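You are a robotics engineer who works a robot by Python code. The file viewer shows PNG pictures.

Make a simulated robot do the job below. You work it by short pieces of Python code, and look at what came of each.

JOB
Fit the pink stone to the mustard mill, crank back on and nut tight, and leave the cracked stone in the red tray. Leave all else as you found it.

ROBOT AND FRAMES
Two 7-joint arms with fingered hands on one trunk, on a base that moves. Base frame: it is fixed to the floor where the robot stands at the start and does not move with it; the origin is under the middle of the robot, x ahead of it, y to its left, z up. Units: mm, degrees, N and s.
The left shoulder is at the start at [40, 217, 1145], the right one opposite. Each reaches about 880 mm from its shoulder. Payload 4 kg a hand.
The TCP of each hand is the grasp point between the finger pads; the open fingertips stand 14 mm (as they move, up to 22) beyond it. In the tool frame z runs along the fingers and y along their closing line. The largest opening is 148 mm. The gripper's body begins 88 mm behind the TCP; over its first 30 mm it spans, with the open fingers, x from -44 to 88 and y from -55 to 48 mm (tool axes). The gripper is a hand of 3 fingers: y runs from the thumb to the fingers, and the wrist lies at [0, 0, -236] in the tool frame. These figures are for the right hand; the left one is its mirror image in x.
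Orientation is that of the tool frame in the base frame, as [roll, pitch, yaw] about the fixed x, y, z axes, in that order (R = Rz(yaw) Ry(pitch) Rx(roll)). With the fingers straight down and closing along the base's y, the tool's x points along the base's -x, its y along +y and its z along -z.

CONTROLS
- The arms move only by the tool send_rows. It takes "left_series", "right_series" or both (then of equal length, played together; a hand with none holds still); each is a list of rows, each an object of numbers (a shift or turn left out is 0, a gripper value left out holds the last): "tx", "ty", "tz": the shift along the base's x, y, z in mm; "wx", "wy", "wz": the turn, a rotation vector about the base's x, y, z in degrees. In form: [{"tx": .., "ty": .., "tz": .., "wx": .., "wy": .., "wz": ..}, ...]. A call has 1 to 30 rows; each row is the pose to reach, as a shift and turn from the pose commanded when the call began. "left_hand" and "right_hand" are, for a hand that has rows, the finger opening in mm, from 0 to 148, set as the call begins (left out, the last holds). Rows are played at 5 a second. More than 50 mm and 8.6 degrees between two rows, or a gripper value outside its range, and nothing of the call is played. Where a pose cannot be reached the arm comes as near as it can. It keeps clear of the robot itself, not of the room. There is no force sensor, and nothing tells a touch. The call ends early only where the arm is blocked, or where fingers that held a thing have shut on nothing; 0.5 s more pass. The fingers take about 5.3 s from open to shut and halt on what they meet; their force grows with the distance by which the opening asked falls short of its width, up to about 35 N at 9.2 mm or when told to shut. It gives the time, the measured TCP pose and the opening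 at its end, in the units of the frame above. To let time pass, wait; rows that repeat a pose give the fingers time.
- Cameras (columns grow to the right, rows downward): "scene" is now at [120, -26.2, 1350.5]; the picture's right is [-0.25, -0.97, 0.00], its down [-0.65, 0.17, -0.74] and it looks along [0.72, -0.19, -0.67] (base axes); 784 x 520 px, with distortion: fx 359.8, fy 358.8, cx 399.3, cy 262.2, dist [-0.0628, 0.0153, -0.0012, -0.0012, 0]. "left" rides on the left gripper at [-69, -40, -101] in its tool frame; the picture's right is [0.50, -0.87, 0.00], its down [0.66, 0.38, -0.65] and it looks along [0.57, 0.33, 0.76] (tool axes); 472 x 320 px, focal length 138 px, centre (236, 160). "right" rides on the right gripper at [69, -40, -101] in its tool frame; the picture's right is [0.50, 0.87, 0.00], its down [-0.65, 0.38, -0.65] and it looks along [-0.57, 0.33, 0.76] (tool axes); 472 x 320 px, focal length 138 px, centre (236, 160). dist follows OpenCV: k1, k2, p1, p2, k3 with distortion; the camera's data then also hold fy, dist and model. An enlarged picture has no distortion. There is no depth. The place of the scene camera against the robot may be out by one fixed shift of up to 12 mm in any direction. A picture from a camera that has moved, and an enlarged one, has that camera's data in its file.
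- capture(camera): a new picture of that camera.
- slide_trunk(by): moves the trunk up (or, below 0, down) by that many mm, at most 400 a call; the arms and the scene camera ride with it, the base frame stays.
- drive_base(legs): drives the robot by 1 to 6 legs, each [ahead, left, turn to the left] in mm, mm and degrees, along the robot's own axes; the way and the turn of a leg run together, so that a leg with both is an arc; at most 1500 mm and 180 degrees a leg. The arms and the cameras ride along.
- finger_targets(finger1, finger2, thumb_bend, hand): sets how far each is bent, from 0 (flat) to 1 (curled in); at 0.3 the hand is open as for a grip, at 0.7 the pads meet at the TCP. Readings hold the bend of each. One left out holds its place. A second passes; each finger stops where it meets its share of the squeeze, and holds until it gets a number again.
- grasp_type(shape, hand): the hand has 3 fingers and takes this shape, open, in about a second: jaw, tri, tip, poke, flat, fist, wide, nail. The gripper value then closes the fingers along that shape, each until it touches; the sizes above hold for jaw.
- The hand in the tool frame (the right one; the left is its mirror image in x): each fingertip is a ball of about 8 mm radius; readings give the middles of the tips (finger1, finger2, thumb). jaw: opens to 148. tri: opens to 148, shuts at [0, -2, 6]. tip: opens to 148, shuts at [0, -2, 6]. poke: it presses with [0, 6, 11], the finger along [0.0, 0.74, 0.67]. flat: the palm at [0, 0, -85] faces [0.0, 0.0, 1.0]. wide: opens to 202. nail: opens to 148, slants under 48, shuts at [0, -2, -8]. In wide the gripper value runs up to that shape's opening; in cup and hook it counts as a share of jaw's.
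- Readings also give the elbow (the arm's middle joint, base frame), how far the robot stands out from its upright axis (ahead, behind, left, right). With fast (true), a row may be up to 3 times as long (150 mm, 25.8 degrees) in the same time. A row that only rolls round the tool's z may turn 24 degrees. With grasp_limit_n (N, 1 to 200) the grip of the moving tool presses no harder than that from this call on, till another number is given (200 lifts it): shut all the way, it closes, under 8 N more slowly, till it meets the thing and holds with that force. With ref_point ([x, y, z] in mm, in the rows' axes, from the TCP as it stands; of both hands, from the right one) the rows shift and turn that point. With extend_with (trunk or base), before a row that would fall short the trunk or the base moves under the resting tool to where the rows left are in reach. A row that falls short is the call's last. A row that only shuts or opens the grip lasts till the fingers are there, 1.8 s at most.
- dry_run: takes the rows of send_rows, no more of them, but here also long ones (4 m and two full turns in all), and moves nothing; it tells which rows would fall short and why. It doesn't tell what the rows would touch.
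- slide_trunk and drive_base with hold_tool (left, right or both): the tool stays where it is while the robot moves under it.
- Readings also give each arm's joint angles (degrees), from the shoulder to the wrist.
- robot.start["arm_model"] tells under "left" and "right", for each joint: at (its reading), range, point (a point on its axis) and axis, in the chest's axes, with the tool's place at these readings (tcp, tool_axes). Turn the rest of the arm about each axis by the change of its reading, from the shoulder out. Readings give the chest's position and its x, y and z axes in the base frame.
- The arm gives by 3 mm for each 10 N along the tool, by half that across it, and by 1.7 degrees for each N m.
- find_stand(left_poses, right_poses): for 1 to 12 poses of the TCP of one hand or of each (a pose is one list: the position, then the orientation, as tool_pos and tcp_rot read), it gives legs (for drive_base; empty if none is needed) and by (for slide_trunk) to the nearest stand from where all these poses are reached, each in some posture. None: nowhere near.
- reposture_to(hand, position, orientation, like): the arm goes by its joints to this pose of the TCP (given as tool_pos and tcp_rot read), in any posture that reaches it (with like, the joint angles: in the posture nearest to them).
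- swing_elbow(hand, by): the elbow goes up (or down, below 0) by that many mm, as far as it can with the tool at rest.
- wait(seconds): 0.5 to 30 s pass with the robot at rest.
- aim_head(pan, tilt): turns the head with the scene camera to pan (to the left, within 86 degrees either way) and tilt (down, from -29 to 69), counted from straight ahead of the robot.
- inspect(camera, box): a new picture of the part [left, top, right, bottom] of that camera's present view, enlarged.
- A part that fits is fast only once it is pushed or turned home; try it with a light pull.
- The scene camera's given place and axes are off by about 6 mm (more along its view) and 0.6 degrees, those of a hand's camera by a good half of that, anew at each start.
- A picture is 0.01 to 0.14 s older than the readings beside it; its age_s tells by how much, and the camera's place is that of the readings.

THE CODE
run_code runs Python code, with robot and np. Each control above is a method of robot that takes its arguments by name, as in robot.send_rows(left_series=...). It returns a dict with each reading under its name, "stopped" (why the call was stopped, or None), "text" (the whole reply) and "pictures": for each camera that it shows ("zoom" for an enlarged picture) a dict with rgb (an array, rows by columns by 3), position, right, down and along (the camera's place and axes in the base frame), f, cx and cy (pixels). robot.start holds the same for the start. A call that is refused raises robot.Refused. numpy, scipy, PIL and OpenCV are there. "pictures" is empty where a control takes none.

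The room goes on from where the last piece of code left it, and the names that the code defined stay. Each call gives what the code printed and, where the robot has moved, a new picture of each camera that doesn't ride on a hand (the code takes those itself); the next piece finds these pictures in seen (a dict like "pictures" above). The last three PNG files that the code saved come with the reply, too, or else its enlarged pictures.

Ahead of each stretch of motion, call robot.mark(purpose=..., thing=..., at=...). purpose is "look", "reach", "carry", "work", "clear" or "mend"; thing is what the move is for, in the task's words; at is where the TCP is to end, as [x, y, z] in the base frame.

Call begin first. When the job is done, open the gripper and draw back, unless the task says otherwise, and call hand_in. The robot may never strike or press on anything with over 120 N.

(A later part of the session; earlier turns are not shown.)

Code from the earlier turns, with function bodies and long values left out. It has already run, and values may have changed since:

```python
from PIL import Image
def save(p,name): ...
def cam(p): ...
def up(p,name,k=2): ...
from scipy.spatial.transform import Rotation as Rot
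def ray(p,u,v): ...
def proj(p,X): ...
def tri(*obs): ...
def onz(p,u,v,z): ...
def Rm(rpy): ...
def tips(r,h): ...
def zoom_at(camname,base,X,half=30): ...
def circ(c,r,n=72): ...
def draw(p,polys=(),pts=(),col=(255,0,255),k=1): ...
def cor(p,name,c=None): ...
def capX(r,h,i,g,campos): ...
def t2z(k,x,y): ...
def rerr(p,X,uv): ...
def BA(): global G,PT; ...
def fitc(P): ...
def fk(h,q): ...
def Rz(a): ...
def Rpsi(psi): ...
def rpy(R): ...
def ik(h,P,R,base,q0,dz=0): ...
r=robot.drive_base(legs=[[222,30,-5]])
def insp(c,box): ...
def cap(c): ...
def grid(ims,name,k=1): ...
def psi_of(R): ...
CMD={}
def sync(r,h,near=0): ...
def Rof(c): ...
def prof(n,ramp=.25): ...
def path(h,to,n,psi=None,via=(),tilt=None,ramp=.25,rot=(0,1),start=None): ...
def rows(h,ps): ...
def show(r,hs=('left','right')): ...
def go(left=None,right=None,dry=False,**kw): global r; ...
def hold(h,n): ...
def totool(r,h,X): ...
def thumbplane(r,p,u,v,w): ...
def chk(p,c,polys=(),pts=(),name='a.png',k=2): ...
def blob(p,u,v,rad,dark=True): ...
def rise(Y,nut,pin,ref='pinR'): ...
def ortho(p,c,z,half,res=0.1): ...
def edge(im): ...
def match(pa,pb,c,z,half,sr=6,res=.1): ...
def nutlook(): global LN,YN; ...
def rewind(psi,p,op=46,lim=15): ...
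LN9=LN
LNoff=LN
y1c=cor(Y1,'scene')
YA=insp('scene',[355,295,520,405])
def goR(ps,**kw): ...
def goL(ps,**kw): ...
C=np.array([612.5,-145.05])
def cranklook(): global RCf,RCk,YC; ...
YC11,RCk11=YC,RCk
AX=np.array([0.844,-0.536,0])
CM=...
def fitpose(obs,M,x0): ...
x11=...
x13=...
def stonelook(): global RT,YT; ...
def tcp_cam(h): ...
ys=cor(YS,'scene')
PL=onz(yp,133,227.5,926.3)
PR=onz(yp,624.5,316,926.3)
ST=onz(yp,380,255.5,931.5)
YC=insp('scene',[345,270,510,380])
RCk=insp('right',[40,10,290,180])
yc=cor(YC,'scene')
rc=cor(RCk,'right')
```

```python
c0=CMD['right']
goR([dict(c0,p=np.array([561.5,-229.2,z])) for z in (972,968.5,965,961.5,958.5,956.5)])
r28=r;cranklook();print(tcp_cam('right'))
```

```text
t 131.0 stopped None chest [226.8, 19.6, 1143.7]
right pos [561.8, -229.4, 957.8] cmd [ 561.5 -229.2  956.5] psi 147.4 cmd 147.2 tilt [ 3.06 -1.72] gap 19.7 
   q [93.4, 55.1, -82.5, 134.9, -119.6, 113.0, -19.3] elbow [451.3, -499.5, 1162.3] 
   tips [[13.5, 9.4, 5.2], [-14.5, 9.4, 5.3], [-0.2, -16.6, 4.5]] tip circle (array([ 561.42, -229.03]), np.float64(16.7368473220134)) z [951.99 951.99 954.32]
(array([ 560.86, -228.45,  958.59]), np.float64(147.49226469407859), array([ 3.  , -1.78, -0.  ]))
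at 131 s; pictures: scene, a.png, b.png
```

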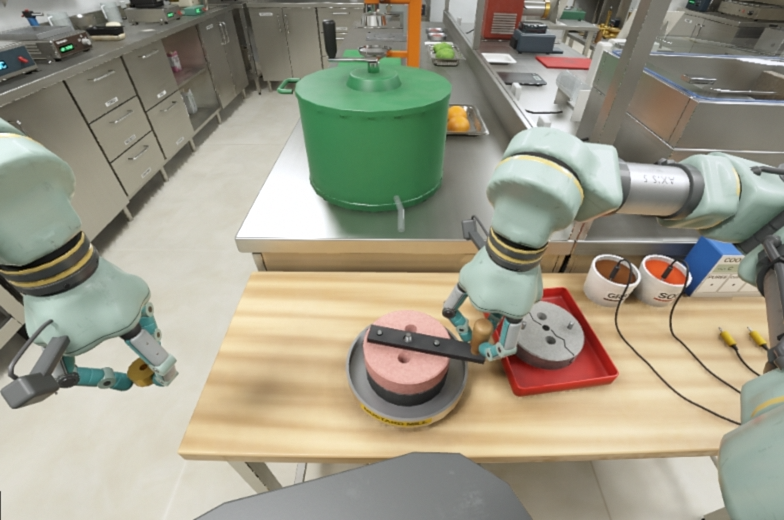

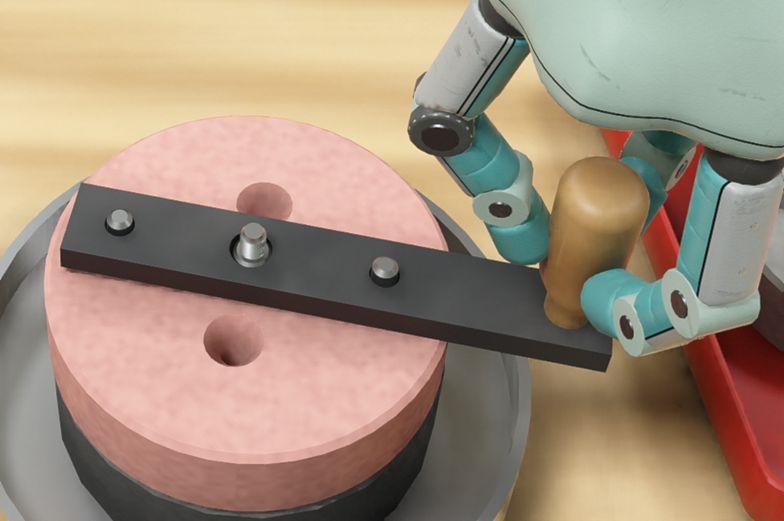

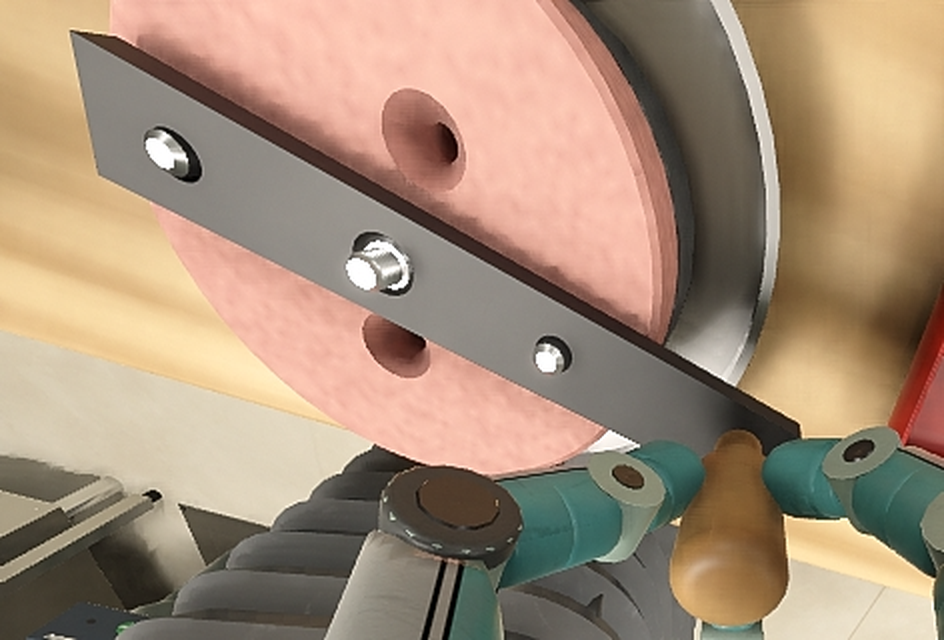

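```python
def tcp_of(p,h):
    A=np.stack([p['right'],p['down'],p['along']],1);sx=-1 if h=='left' else 1
    al=np.array([-0.5668*sx,0.3272,0.7561]);ri=np.array([.5,.866*sx,0]);B=np.stack([ri,np.cross(al,ri),al],1)
    R=A@B.T;P=p['position']-R@np.array([69.1*sx,-39.9,-101]);ps=psi_of(R)
    return P,round(float(ps),2),Rot.from_matrix(R@Rpsi(ps).T).as_rotvec(degrees=True)
print('off',tcp_of(LNoff,'left'),'threaded',tcp_of(LN9,'left'))
robot.mark(purpose='clear',thing='crank',at=[561,-231,1005])
c0=CMD['right']
goR(hold('right',3)+path('right',c0['p']+[-1,-1.5,48],4,ramp=.3),right_hand=50)
robot.mark(purpose='carry',thing='nut: back onto the spindle',at=[*C,948])
pr_=path('right',[625,-395,1030],9,via=[[565,-250,1030]],tilt=[0,0,0]);pr_+=[pr_[-1]]*5
pl_=path('left',[612.3,-145.7,964],14,via=[[614,-120,1010]],ramp=.3)
go(pl_,pr_)
r29=r;nutlook();print(tcp_cam('left'))
RS=zoom_at('right',cap('right'),np.array([*C,940]),27);up(RS,'c.png')
```

```text
off (array([ 612.36, -144.89,  950.56]), -159.79, array([-0.24,  0.66,  0.  ])) threaded (array([ 613.  , -144.33,  945.72]), -159.16, array([ 0.1 ,  0.55, -0.  ]))
t 134.0 stopped None chest [227.0, 19.7, 1143.7]
right pos [560.5, -232.0, 1004.9] cmd [ 560.5 -230.7 1004.5] psi 147.4 cmd 147.2 tilt [ 3.06 -1.72] gap 48.7 
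   q [99.6, 54.6, -79.9, 132.6, -114.4, 117.9, -22.4] elbow [451.2, -497.7, 1190.8] 
   tips [[28.4, 16.9, 6.1], [-29.1, 16.6, 5.5], [-0.5, -33.2, 6.5]] tip circle (array([ 560.41, -231.58]), np.float64(33.23179325545158)) z [ 997.68  998.5  1000.44]
t 138.4 stopped None chest [228.2, 15.9, 1143.3]
left pos [612.7, -147.0, 964.2] cmd [ 612.3 -145.7  964. ] psi -159.8 cmd 200.0 tilt [0.31 0.33] gap 30.1 
   q [87.9, -7.2, -76.6, 89.5, -139.5, 130.6, 163.9] elbow [630.6, 129.8, 1135.6] 
   tips [[-18.8, 10.8, 5.1], [19.3, 10.4, 4.8], [0.1, -21.0, 4.8]] tip circle (array([ 613.  , -147.43]), np.float64(21.542613311379153)) z [959.09 959.26 959.55]
right pos [624.3, -395.4, 1029.9] cmd [ 625. -395. 1030.] psi 147.5 cmd 147.2 tilt [0.41 0.09] gap 48.8 
   q [110.6, 65.2, -94.1, 105.7, -122.3, 126.7, -65.9] elbow [383.0, -529.0, 1205.9] 
   tips [[28.4, 16.9, 6.1], [-29.1, 16.6, 5.5], [-0.5, -33.2, 6.5]] tip circle (array([ 624.04, -395.25]), np.float64(33.24934338352815)) z [1023.56 1024.47 1023.58]
nut (array([4.6, 8. ]), 0.21) pins (array([0.6, 0.1]), 0.87) (array([0. , 0.5]), 0.57)
(array([ 613.78, -144.68,  964.04]), np.float64(-159.95969480003407), array([ 0.29,  0.29, -0.  ]))
at 138 s; pictures: scene, a.png, b.png, c.png
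```

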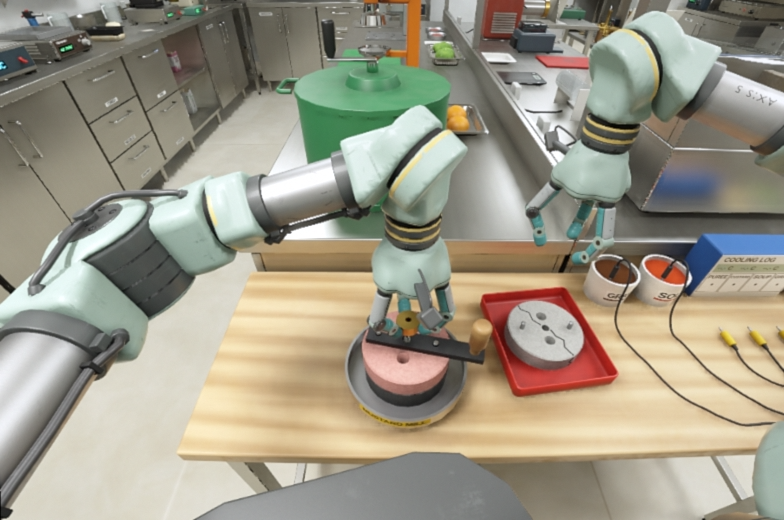

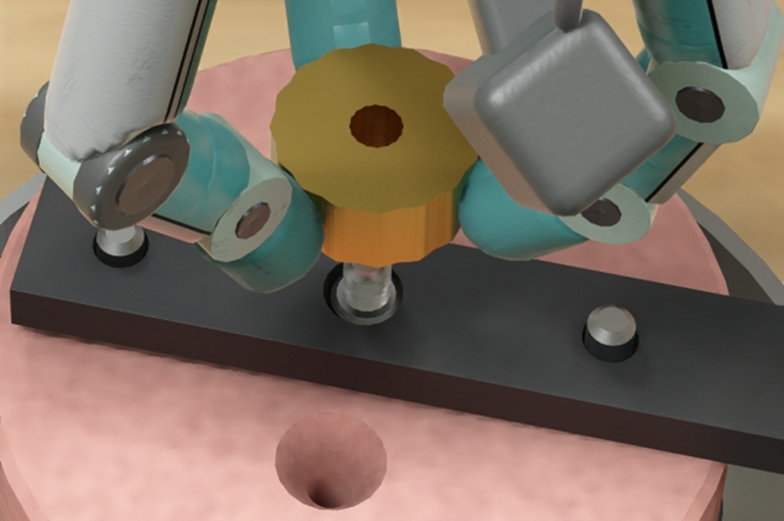

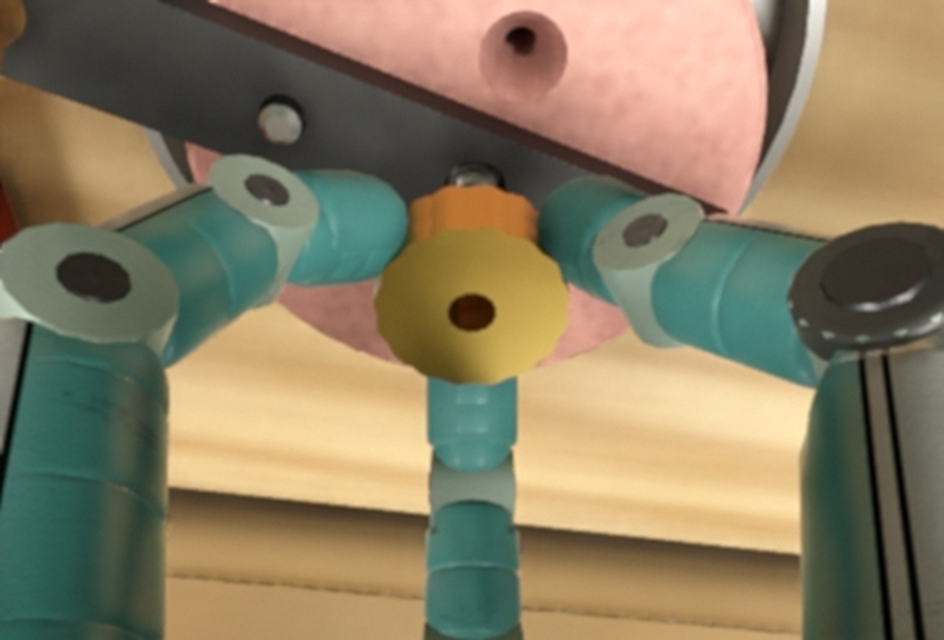

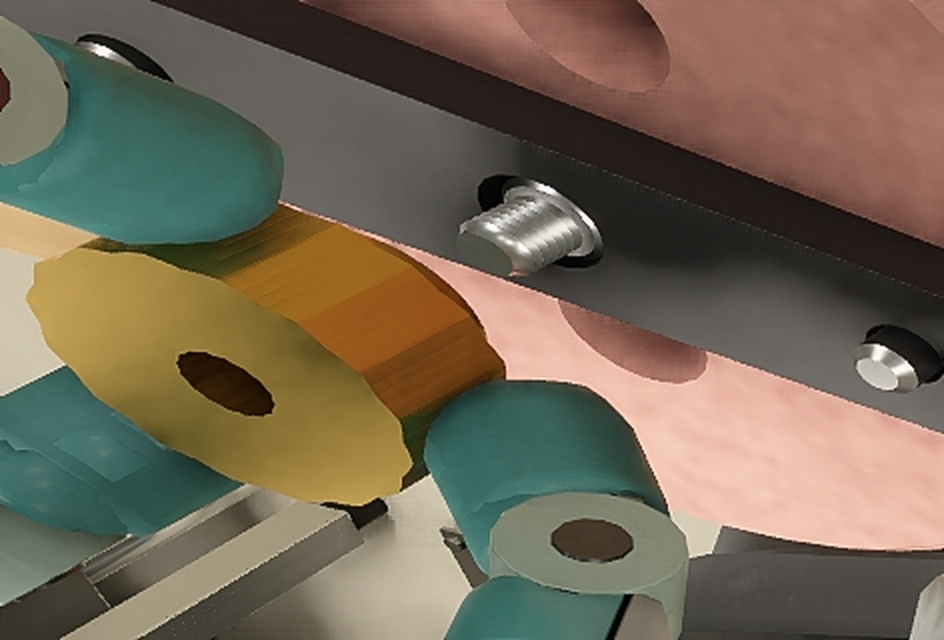

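```python
Rfull=cap('right');RS2=zoom_at('right',Rfull,np.array([640,-110,920.]),27);RS3=zoom_at('right',Rfull,np.array([585,-195,920.]),27)
yn=cor(YN,'scene');rs=cor(RS,'right');ln=cor(LN,'left')
print('nut top',tri((yn,376.5,126),(rs,226/2,384/2)),tri((yn,376.5,126),(rs,226/2,384/2),(ln,472/2,313/2)))
print('pinR',tri((yn,612,319),(rs,877/2,374/2),(ln,281/2,126/2)))
print('stud ray',onz(rs,485/2,256/2,931.5),onz(rs,877/2,374/2,926.3))
print('bar LN top',onz(yn,10,291,920.8),'orig',onz(ys,27,296,920.8))
Yd=insp('scene',[345,310,435,370]);save(Yd,'a.png');up(RS2,'b.png');up(RS3,'c.png')
```

```text
nut top (array([ 613.32, -145.97,  964.94]), [0.4, 0.4]) (array([ 613.4 , -145.55,  964.96]), [0.3, 0.6, 0.6])
pinR (array([ 590.95, -179.82,  925.62]), [0.8, 0.7, 0.9])
stud ray [ 612.76 -146.37  931.5 ] [ 590.92 -181.15  926.3 ]
bar LN top [633.93 -88.87 920.8 ] orig [632.69 -89.38 920.8 ]
at 138 s; pictures: a.png, b.png, c.png
```

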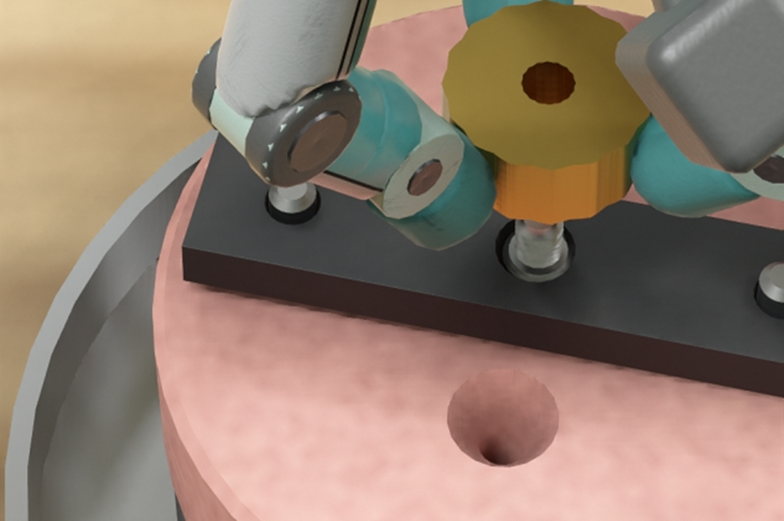

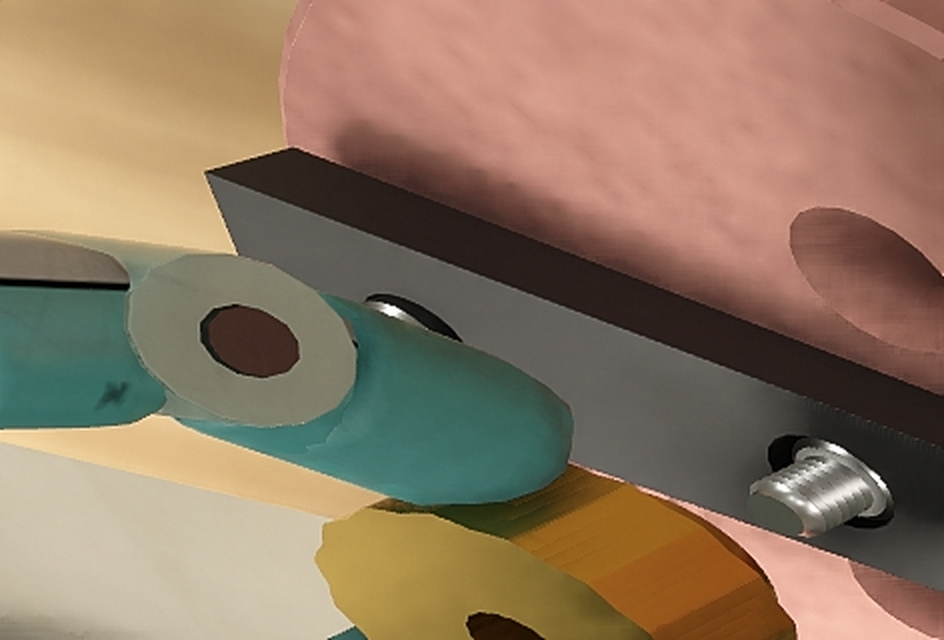

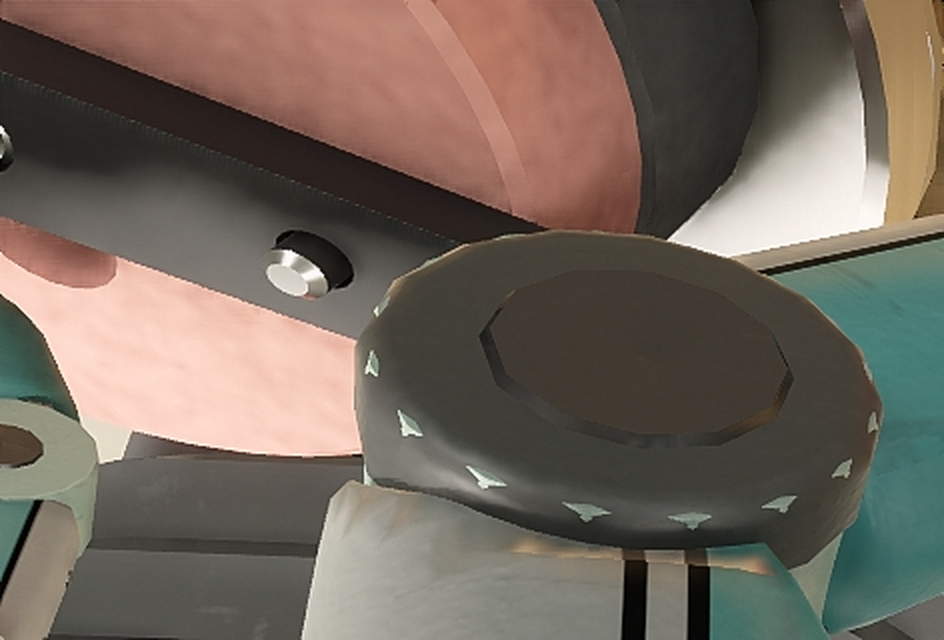

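```python
rs2=cor(RS2,'right');bias=onz(rs,485/2,256/2,931.5)-ST
rs2b=dict(rs2,position=rs2['position']-bias);rsb=dict(rs,position=rs['position']-bias)
print('LF',onz(rs2b,204/2,172/2,920.8),PT['barLF'])
Ye=insp('scene',[420,320,510,380]);save(Ye,'a.png')
print('LN',onz(cor(Yd,'scene'),182,247,920.8))
Ntop=tri((yn,376.5,126),(rsb,226/2,384/2));print(Ntop)
Ntop=Ntop[0]
Image.fromarray(draw(rsb,[circ(Ntop,16.7),circ(Ntop-[0,0,15],16.7),circ(Ntop,4.3),np.array([ST,ST+[0,0,40]])],k=2)).save('b.png')
Image.fromarray(draw(yn,[circ(Ntop,16.7),circ(Ntop-[0,0,15],16.7),circ(Ntop,4.3),np.array([ST,ST+[0,0,40]])])).save('c.png')
```

```text
LF [653.76 -97.89 920.8 ] [ 654.26 -103.37  920.71]
LN [634.1  -88.88 920.8 ]
(array([ 613.33, -145.66,  965.47]), [0.0, 0.0])
at 138 s; pictures: a.png, b.png, c.png
```

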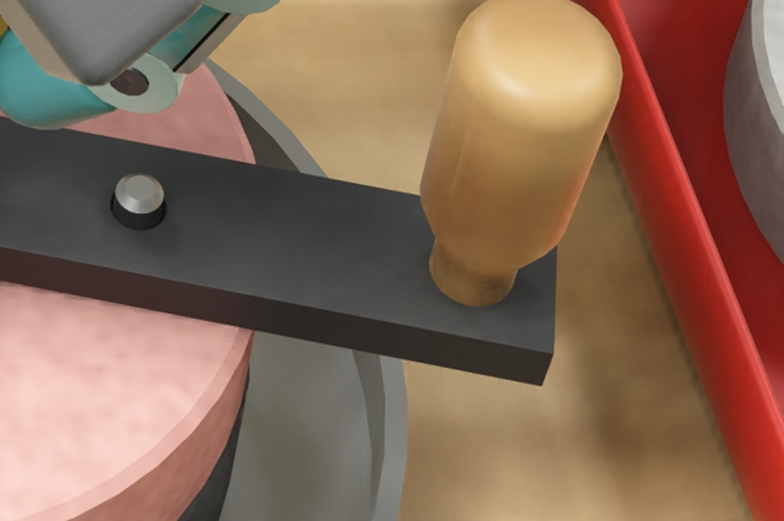

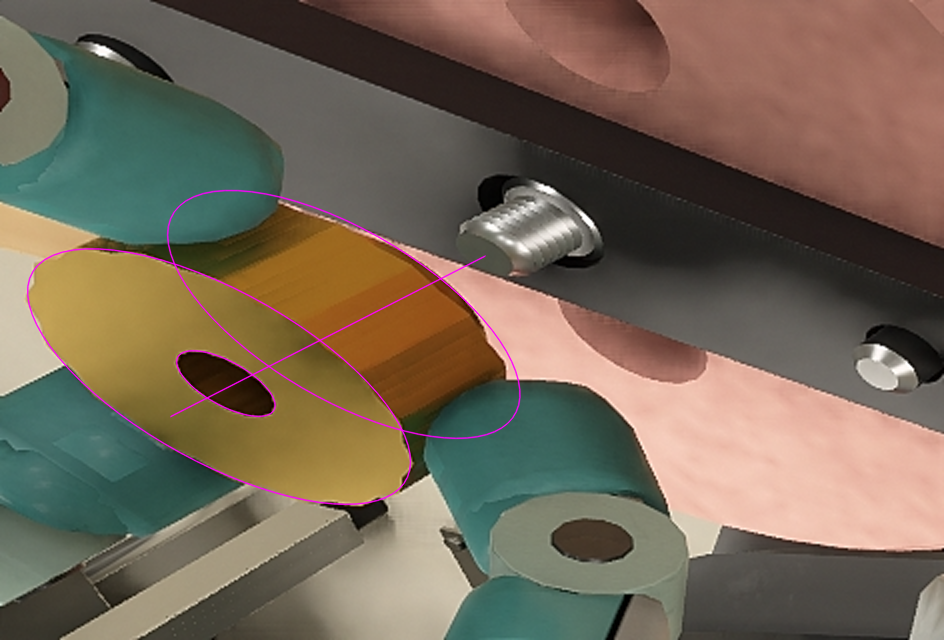

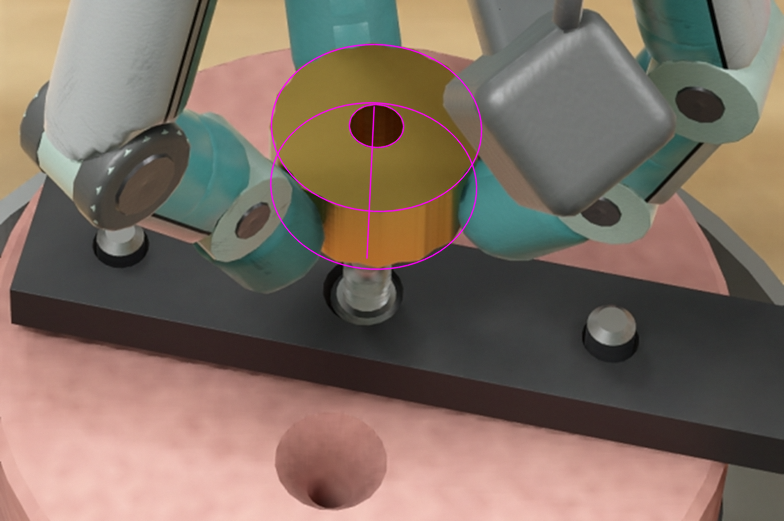

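```python
ye=cor(Ye,'scene');yd=cor(Yd,'scene')
print('RN',onz(ye,553,352,920.8),'orig',onz(y1c,710,310,920.8),onz(cor(YA,'scene'),613,311,920.8))
print('pinR',onz(ye,139.5,187,926.3),PR)
t=[]
for n in ('pinL','stud','pinR'):
    t.append(np.vstack([ortho(ys,PT[n],920.8,12,.07),ortho(yn,PT[n],920.8,12,.07)]))
g=np.hstack(t);g=(255*(g/255.)**.6).astype(np.uint8);Image.fromarray(g).save('a.png')
pc=(PL+PR)/2;d_=(PL-PR)/np.linalg.norm(PL-PR);v_=np.array([-d_[1],d_[0],0])
def barpoly(z): return np.array([pc*[1,1,0]+[0,0,z]+d_*u+v_*v for u,v in [(57.6,-12.85),(57.6,12.85),(-111.9,12.85),(-111.9,-12.85),(57.6,-12.85)]])
Image.fromarray(draw(rs2b,[barpoly(920.8),barpoly(910.8),circ([*pc[:2],910.8],62),circ([*pc[:2],908.8],64),circ([*(pc-v_*24)[:2],910.8],9),circ([*PL[:2],920.8],4.6),circ([*pc[:2],920.8],6.7)],k=2)).save('b.png')
Image.fromarray(draw(yd,[barpoly(920.8),barpoly(910.8),circ([*pc[:2],910.8],62),circ([*pc[:2],908.8],64),circ([*(pc+v_*24)[:2],910.8],9),circ([*PL[:2],920.8],4.6),circ([*pc[:2],920.8],6.7)])).save('c.png')
```

```text
RN [ 542.81 -232.27  920.8 ] orig [ 541.91 -232.21  920.8 ] [ 541.87 -232.38  920.8 ]
pinR [ 591.26 -180.17  926.3 ] [ 591.27 -180.12  926.3 ]
at 138 s; pictures: a.png, b.png, c.png
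```

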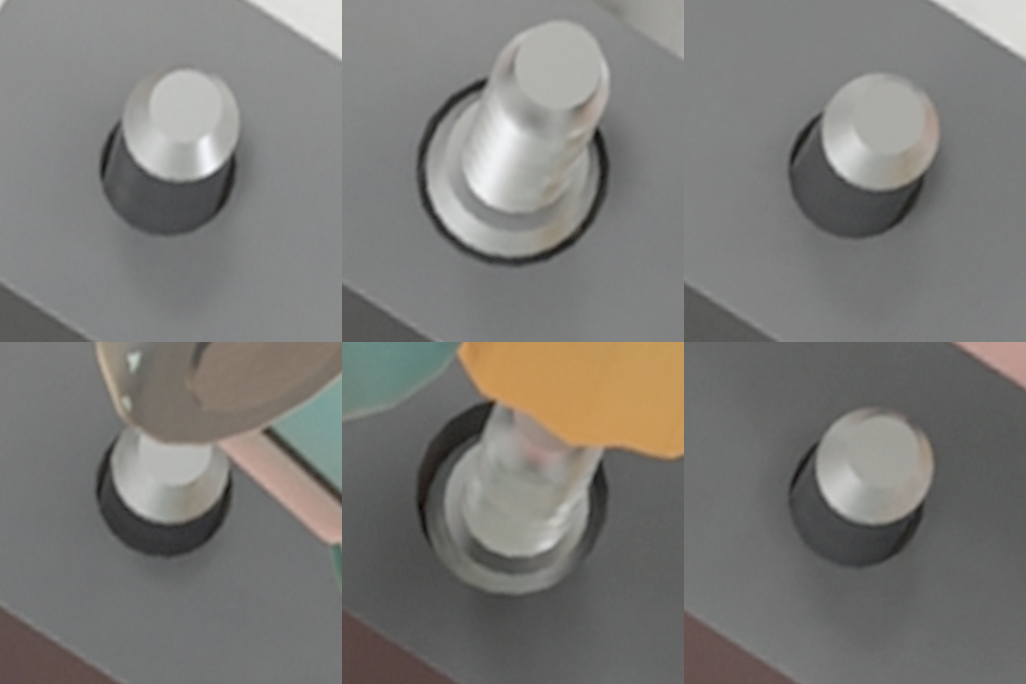

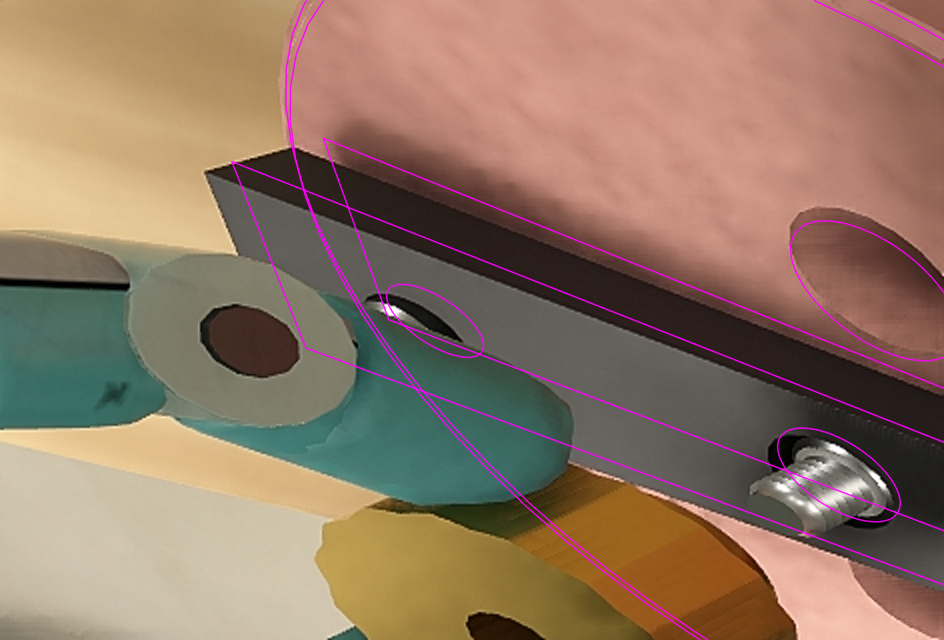

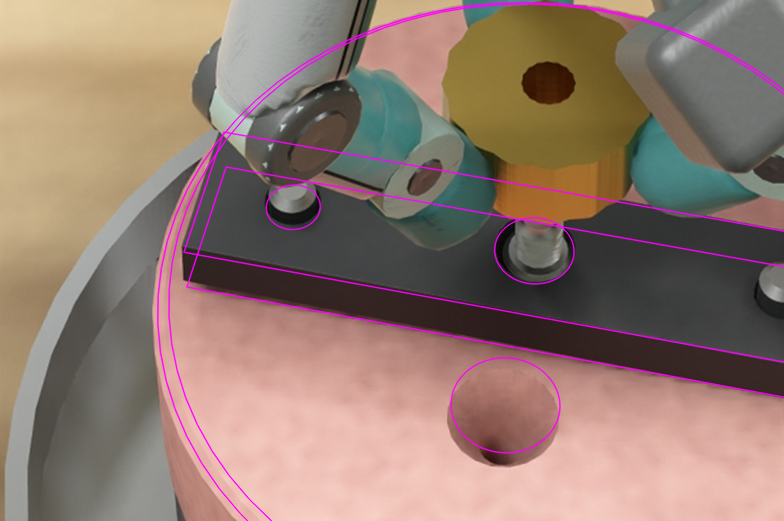

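```python
goL(path('left',[611.65,-145.0,952],4,via=[[611.65,-145.0,960]]))
r30=r;nutlook();print(tcp_cam('left'))
RS=zoom_at('right',Rfull,np.array([*C,940]),27);up(RS,'c.png')
```

```text
t 139.8 stopped None chest [228.2, 15.9, 1143.3]
left pos [612.1, -144.9, 952.0] cmd [ 611.65 -145.    952.  ] psi -159.9 cmd 200.0 tilt [0.21 0.29] gap 30.0 
   q [86.4, -6.9, -77.3, 90.3, -140.3, 129.7, 164.7] elbow [631.3, 128.2, 1129.6] 
   tips [[-18.8, 10.8, 5.1], [19.3, 10.4, 4.8], [0.1, -21.0, 4.8]] tip circle (array([ 612.4 , -145.34]), np.float64(21.54280528010213)) z [946.91 947.08 947.31]
nut (array([ 7.3, -2.7]), 0.82) pins (array([0.6, 0.1]), 0.66) (array([2.2, 5.1]), 0.18)
(array([ 611.69, -142.62,  950.57]), np.float64(-159.8797863793826), array([0.33, 0.41, 0.  ]))
at 140 s; pictures: scene, a.png, b.png, c.png
```

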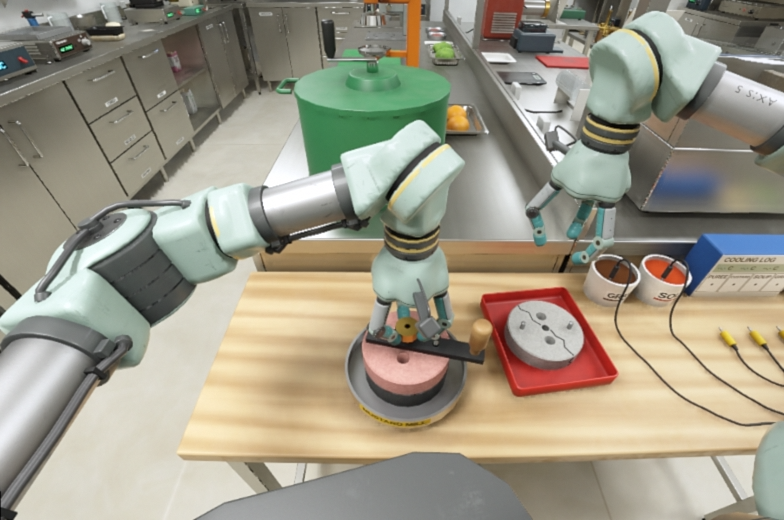

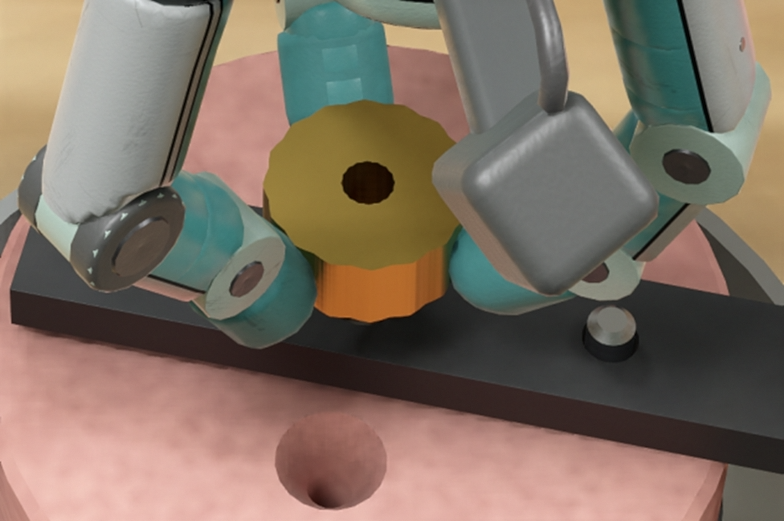

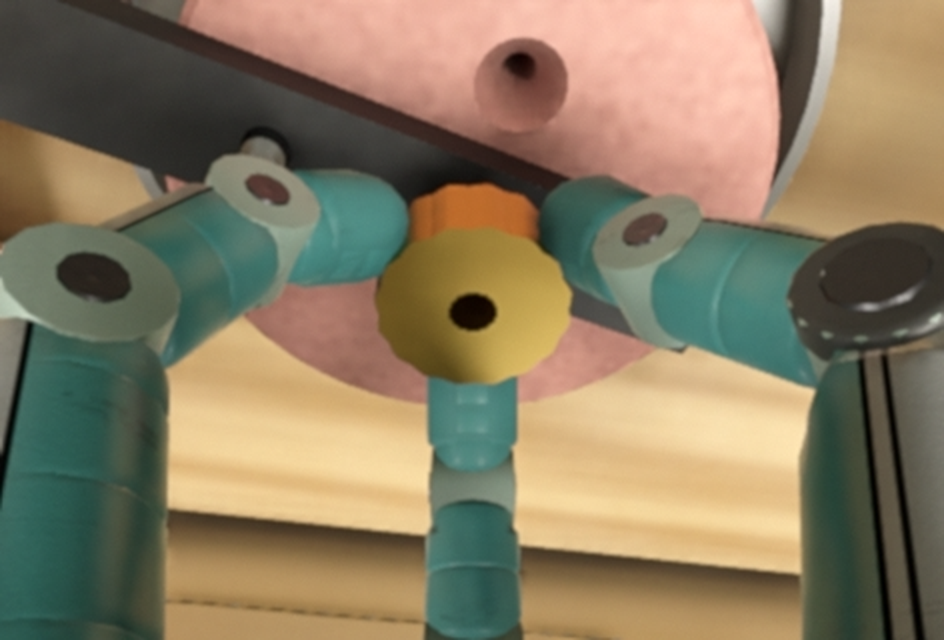

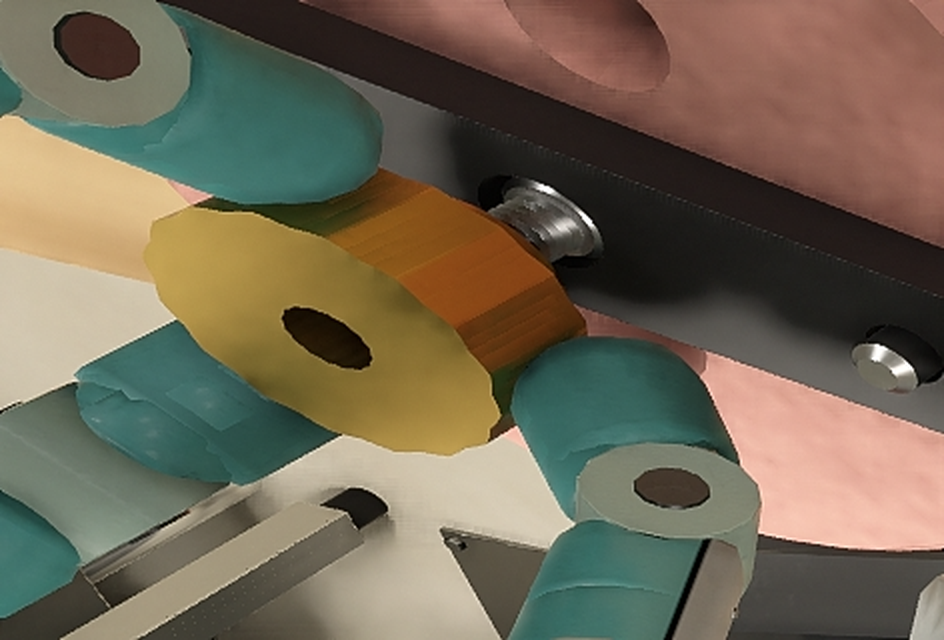

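```python
def rsfix(p): 
    q=cor(p,'right');return dict(q,position=rsb['position'],right=rsb['right'],down=rsb['down'],along=rsb['along'])
print(RS['position'],rs['position'],RS['cx'],rs['cx'])
print(tri((cor(YN,'scene'),368,183),(rsfix(RS),327/2,338/2)),ST)
```

```text
[ 704.4 -399.5 1130.2] [ 698.86 -401.55 1128.44] 1191.8 1191.8
(array([ 612.3 , -144.17,  952.73]), [0.0, 0.0]) [ 612.69 -144.82  931.5 ]
at 140 s; pictures: none, as the robot has not moved
```

```python
c0=CMD['left']
goL([dict(c0,p=np.array([612.0,-145.5,z])) for z in (950,947.5,945)])
def nutside():
    global RS
    RS=zoom_at('right',Rfull,np.array([*C,940]),27);up(RS,'c.png')
r31=r;nutlook();nutside()
```

```text
t 141.1 stopped None chest [228.3, 15.7, 1143.3]
left pos [613.3, -145.5, 945.3] cmd [ 612.  -145.5  945. ] psi -159.9 cmd 200.0 tilt [0.21 0.29] gap 30.0 
   q [85.8, -6.9, -77.6, 90.3, -140.7, 129.2, 164.9] elbow [633.5, 130.6, 1126.3] 
   tips [[-18.8, 10.8, 5.1], [19.3, 10.4, 4.8], [0.1, -21.0, 4.8]] tip circle (array([ 613.6 , -145.94]), np.float64(21.542805280088704)) z [940.21 940.38 940.61]
nut (array([ 3.4, -1.5]), 0.9) pins (array([0.7, 0.2]), 0.64) (array([ 5.1, -0.8]), 0.27)
at 141 s; pictures: scene, a.png, b.png, c.png
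```

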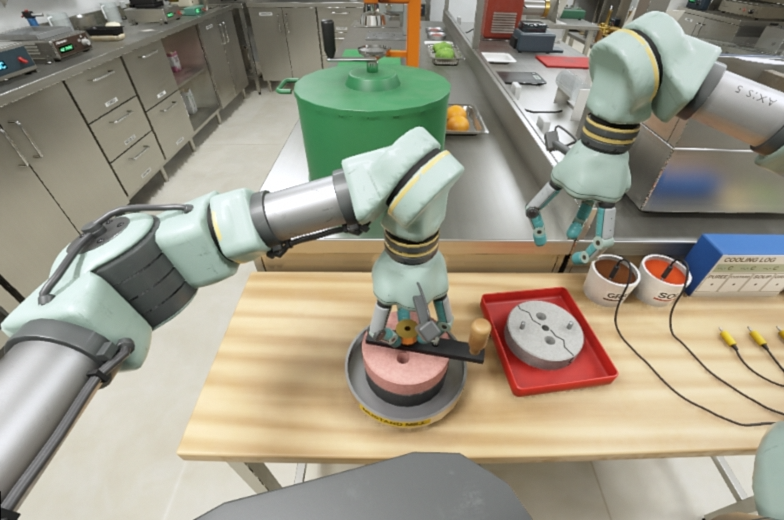

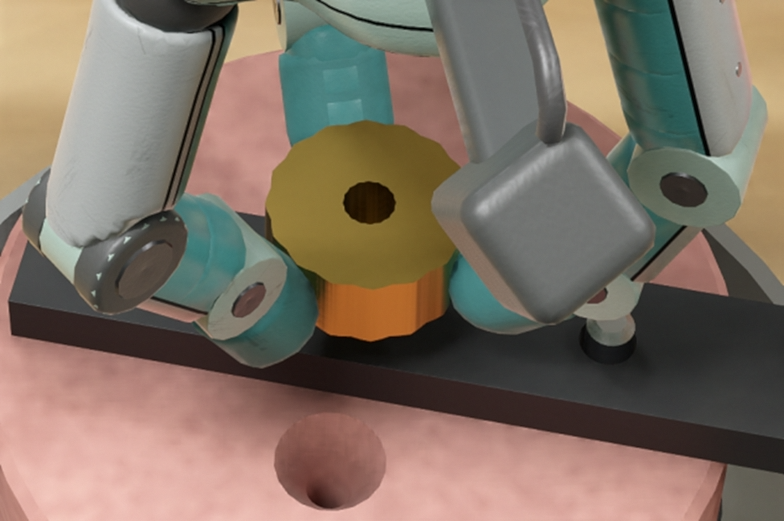

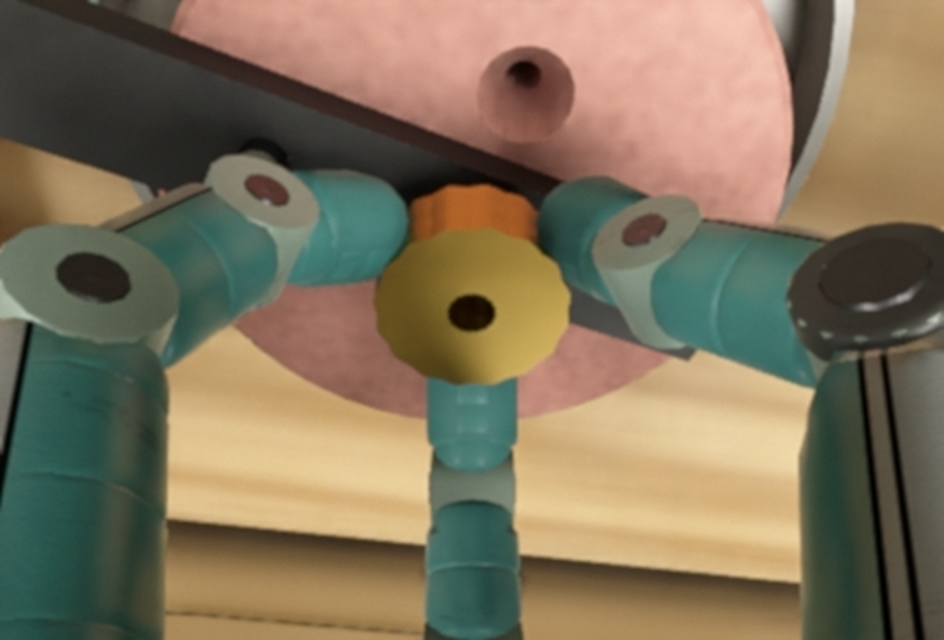

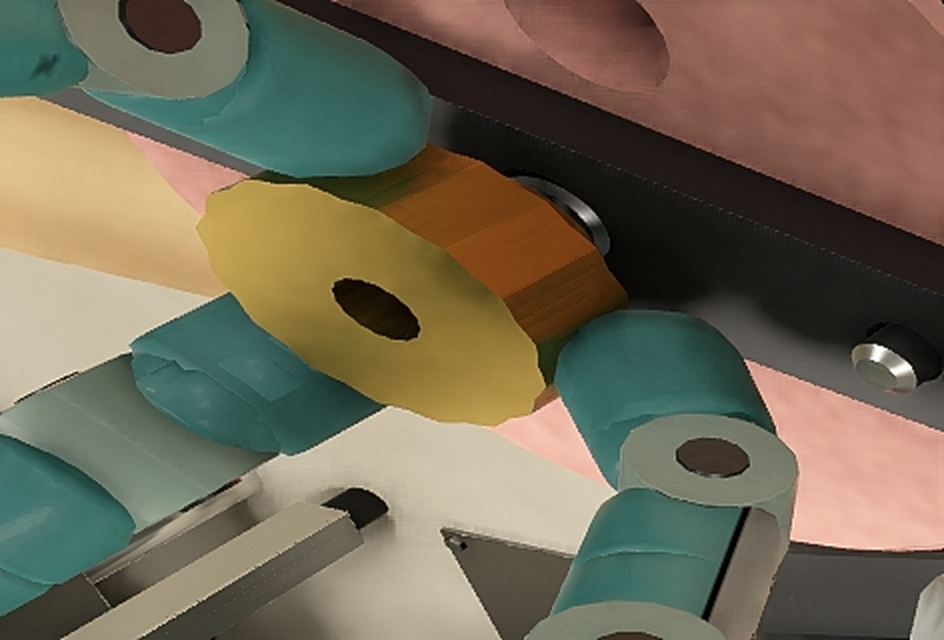

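```python
print('LN',onz(cor(YN,'scene'),9,302,920.8),'nut',tri((cor(YN,'scene'),370,202.5),(rsfix(RS),376/2,309/2)))
robot.mark(purpose='work',thing='nut: screw it on and tighten',at=[*C,941])
ps=path('left',[612.3,-145.6,942.3],18,psi=-143,ramp=.15)
for i,q in enumerate(ps): q['p'][2]=943.6-1.3*(i+1)/18
goL(ps)
r32=r;nutlook();nutside()
```

```text
LN [631.93 -88.2  920.8 ] nut (array([ 612.92, -145.01,  946.61]), [0.1, 0.1])
t 145.5 stopped None chest [226.4, 17.3, 1144.9]
left pos [610.9, -146.0, 943.7] cmd [ 612.3 -145.6  942.3] psi -143.2 cmd -143.0 tilt [-0.16  0.38] gap 30.7 
   q [107.5, -7.0, -103.8, 90.3, -97.8, 88.6, -161.5] elbow [614.9, 129.7, 1246.3] 
   tips [[-18.8, 10.8, 5.1], [19.3, 10.4, 4.8], [0.1, -21.0, 4.8]] tip circle (array([ 611.31, -146.36]), np.float64(21.543203334117578)) z [938.71 938.75 938.94]
nut (array([ 2.5, -1.2]), 0.9) pins (array([0.6, 0.1]), 0.91) (array([0. , 0.6]), 0.39)
at 146 s; pictures: scene, a.png, b.png, c.png
```

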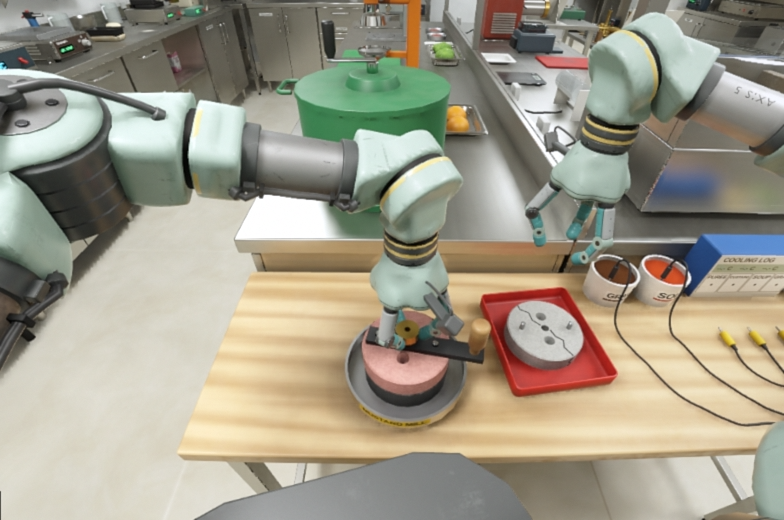

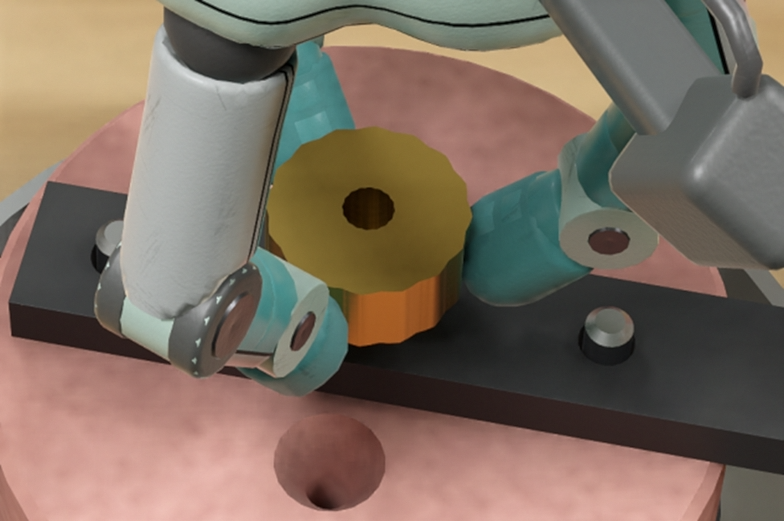

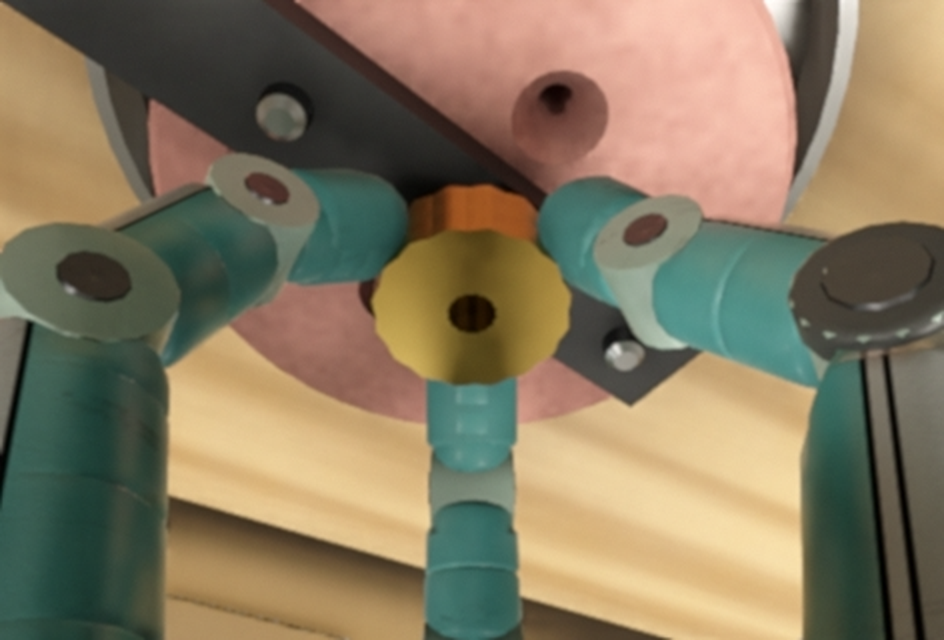

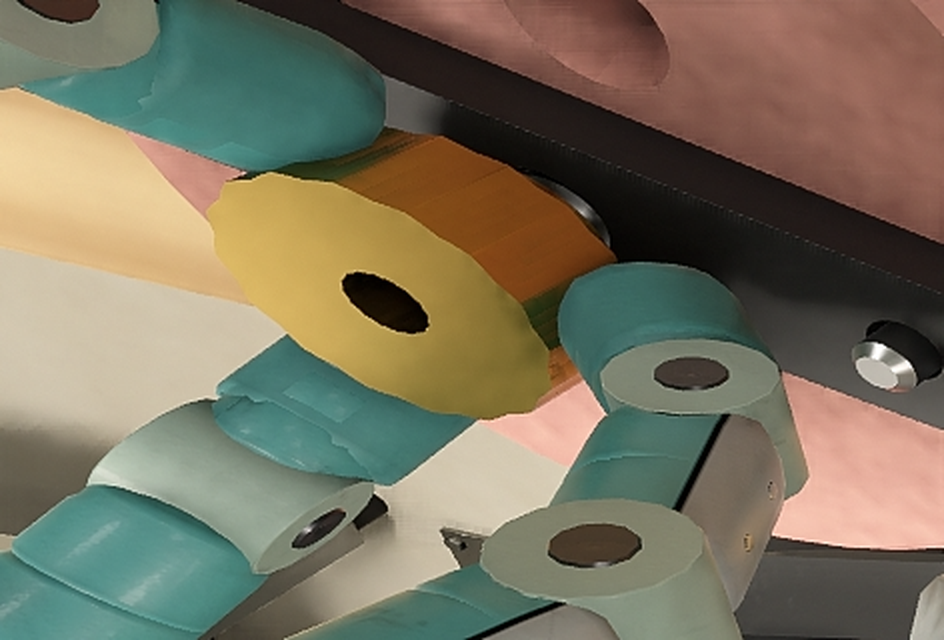

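```python
for z in (944.6,943.4):
    rewind(200,[612.5,-145.6,z])
    goL(path('left',[612.5,-145.6,z-1.6],18,psi=-145,ramp=.15))
    nutlook()
nutside();r33=r
```

```text
t 150.8 stopped None chest [226.8, 17.1, 1144.5]
left pos [613.5, -145.1, 944.1] cmd [ 612.5 -145.6  944.6] psi -159.9 cmd 200.0 tilt [0.05 0.44] gap 46.8 
   q [86.2, -6.7, -78.4, 90.1, -139.0, 127.5, 165.7] elbow [633.3, 132.1, 1123.3] 
   tips [[-27.4, 14.7, 6.0], [26.1, 15.1, 4.9], [-0.7, -30.6, 6.1]] tip circle (array([ 612.96, -145.29]), np.float64(30.616580693670702)) z [938.24 938.97 938.11]
t 152.7 stopped None chest [226.8, 17.0, 1144.4]
left pos [613.4, -145.2, 943.7] cmd [ 612.5 -145.6  944.6] psi -160.0 cmd 200.0 tilt [0.05 0.44] gap 30.2 
   q [86.2, -6.7, -78.4, 90.1, -139.0, 127.4, 165.6] elbow [633.3, 132.1, 1123.3] 
   tips [[-19.8, 11.1, 5.8], [18.2, 9.3, 4.9], [0.1, -21.5, 5.3]] tip circle (array([ 612.17, -145.66]), np.float64(21.576060550211945)) z [938.   938.64 938.47]
t 156.8 stopped None chest [228.3, 16.7, 1145.9]
left pos [613.2, -145.4, 943.0] cmd [ 612.5 -145.6  943. ] psi -144.7 cmd -145.0 tilt [0.11 0.2 ] gap 29.2 
   q [107.5, -7.1, -103.9, 90.4, -98.1, 88.6, -162.9] elbow [615.0, 128.0, 1247.6] 
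   tips [[-19.0, 11.0, 6.3], [17.2, 11.0, 4.3], [-0.1, -21.6, 4.7]] tip circle (array([ 612.29, -145.68]), np.float64(21.330033162181525)) z [936.69 938.63 938.38]
nut (array([ 1.7, -0.9]), 0.87) pins (array([0.6, 0.2]), 0.9) (array([0. , 0.6]), 0.32)
t 162.1 stopped None chest [226.9, 17.1, 1138.9]
left pos [611.6, -146.0, 943.6] cmd [ 612.5 -145.6  943.4] psi -159.9 cmd 200.0 tilt [0.08 0.35] gap 46.6 
   q [87.8, -6.5, -79.6, 90.2, -136.1, 125.3, 167.3] elbow [632.3, 130.2, 1132.4] 
   tips [[-27.5, 15.1, 6.4], [26.0, 15.3, 6.0], [0.5, -31.3, 6.5]] tip circle (array([ 610.79, -145.88]), np.float64(30.952677795379145)) z [937.29 937.41 937.21]
t 163.6 stopped None chest [226.7, 16.9, 1138.9]
left pos [611.3, -146.2, 943.3] cmd [ 612.5 -145.6  943.4] psi -160.0 cmd 200.0 tilt [0.09 0.35] gap 31.4 
   q [87.8, -6.5, -79.7, 90.2, -136.1, 125.2, 167.2] elbow [632.3, 130.2, 1132.4] 
   tips [[-18.9, 11.0, 5.5], [20.7, 10.4, 5.3], [-0.5, -22.4, 4.8]] tip circle (array([ 611.98, -145.99]), np.float64(22.48412393915826)) z [937.86 937.86 938.58]
t 167.7 stopped None chest [227.0, 16.5, 1139.1]
left pos [611.6, -145.6, 941.7] cmd [ 612.5 -145.6  941.8] psi -144.8 cmd -145.0 tilt [0.18 0.62] gap 30.7 
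   q [108.5, -7.2, -104.4, 90.2, -96.3, 87.9, -163.5] elbow [615.4, 128.2, 1247.9] 
   tips [[-18.9, 11.0, 5.5], [18.5, 10.7, 4.4], [-0.5, -22.4, 4.8]] tip circle (array([ 611.01, -145.33]), np.float64(21.885298725337417)) z [936.24 937.08 937.1 ]
nut (array([ 0.9, -0.5]), 0.9) pins (array([0.6, 0.1]), 0.9) (array([0. , 0.6]), 0.33)
at 168 s; pictures: scene, a.png, b.png, c.png
```

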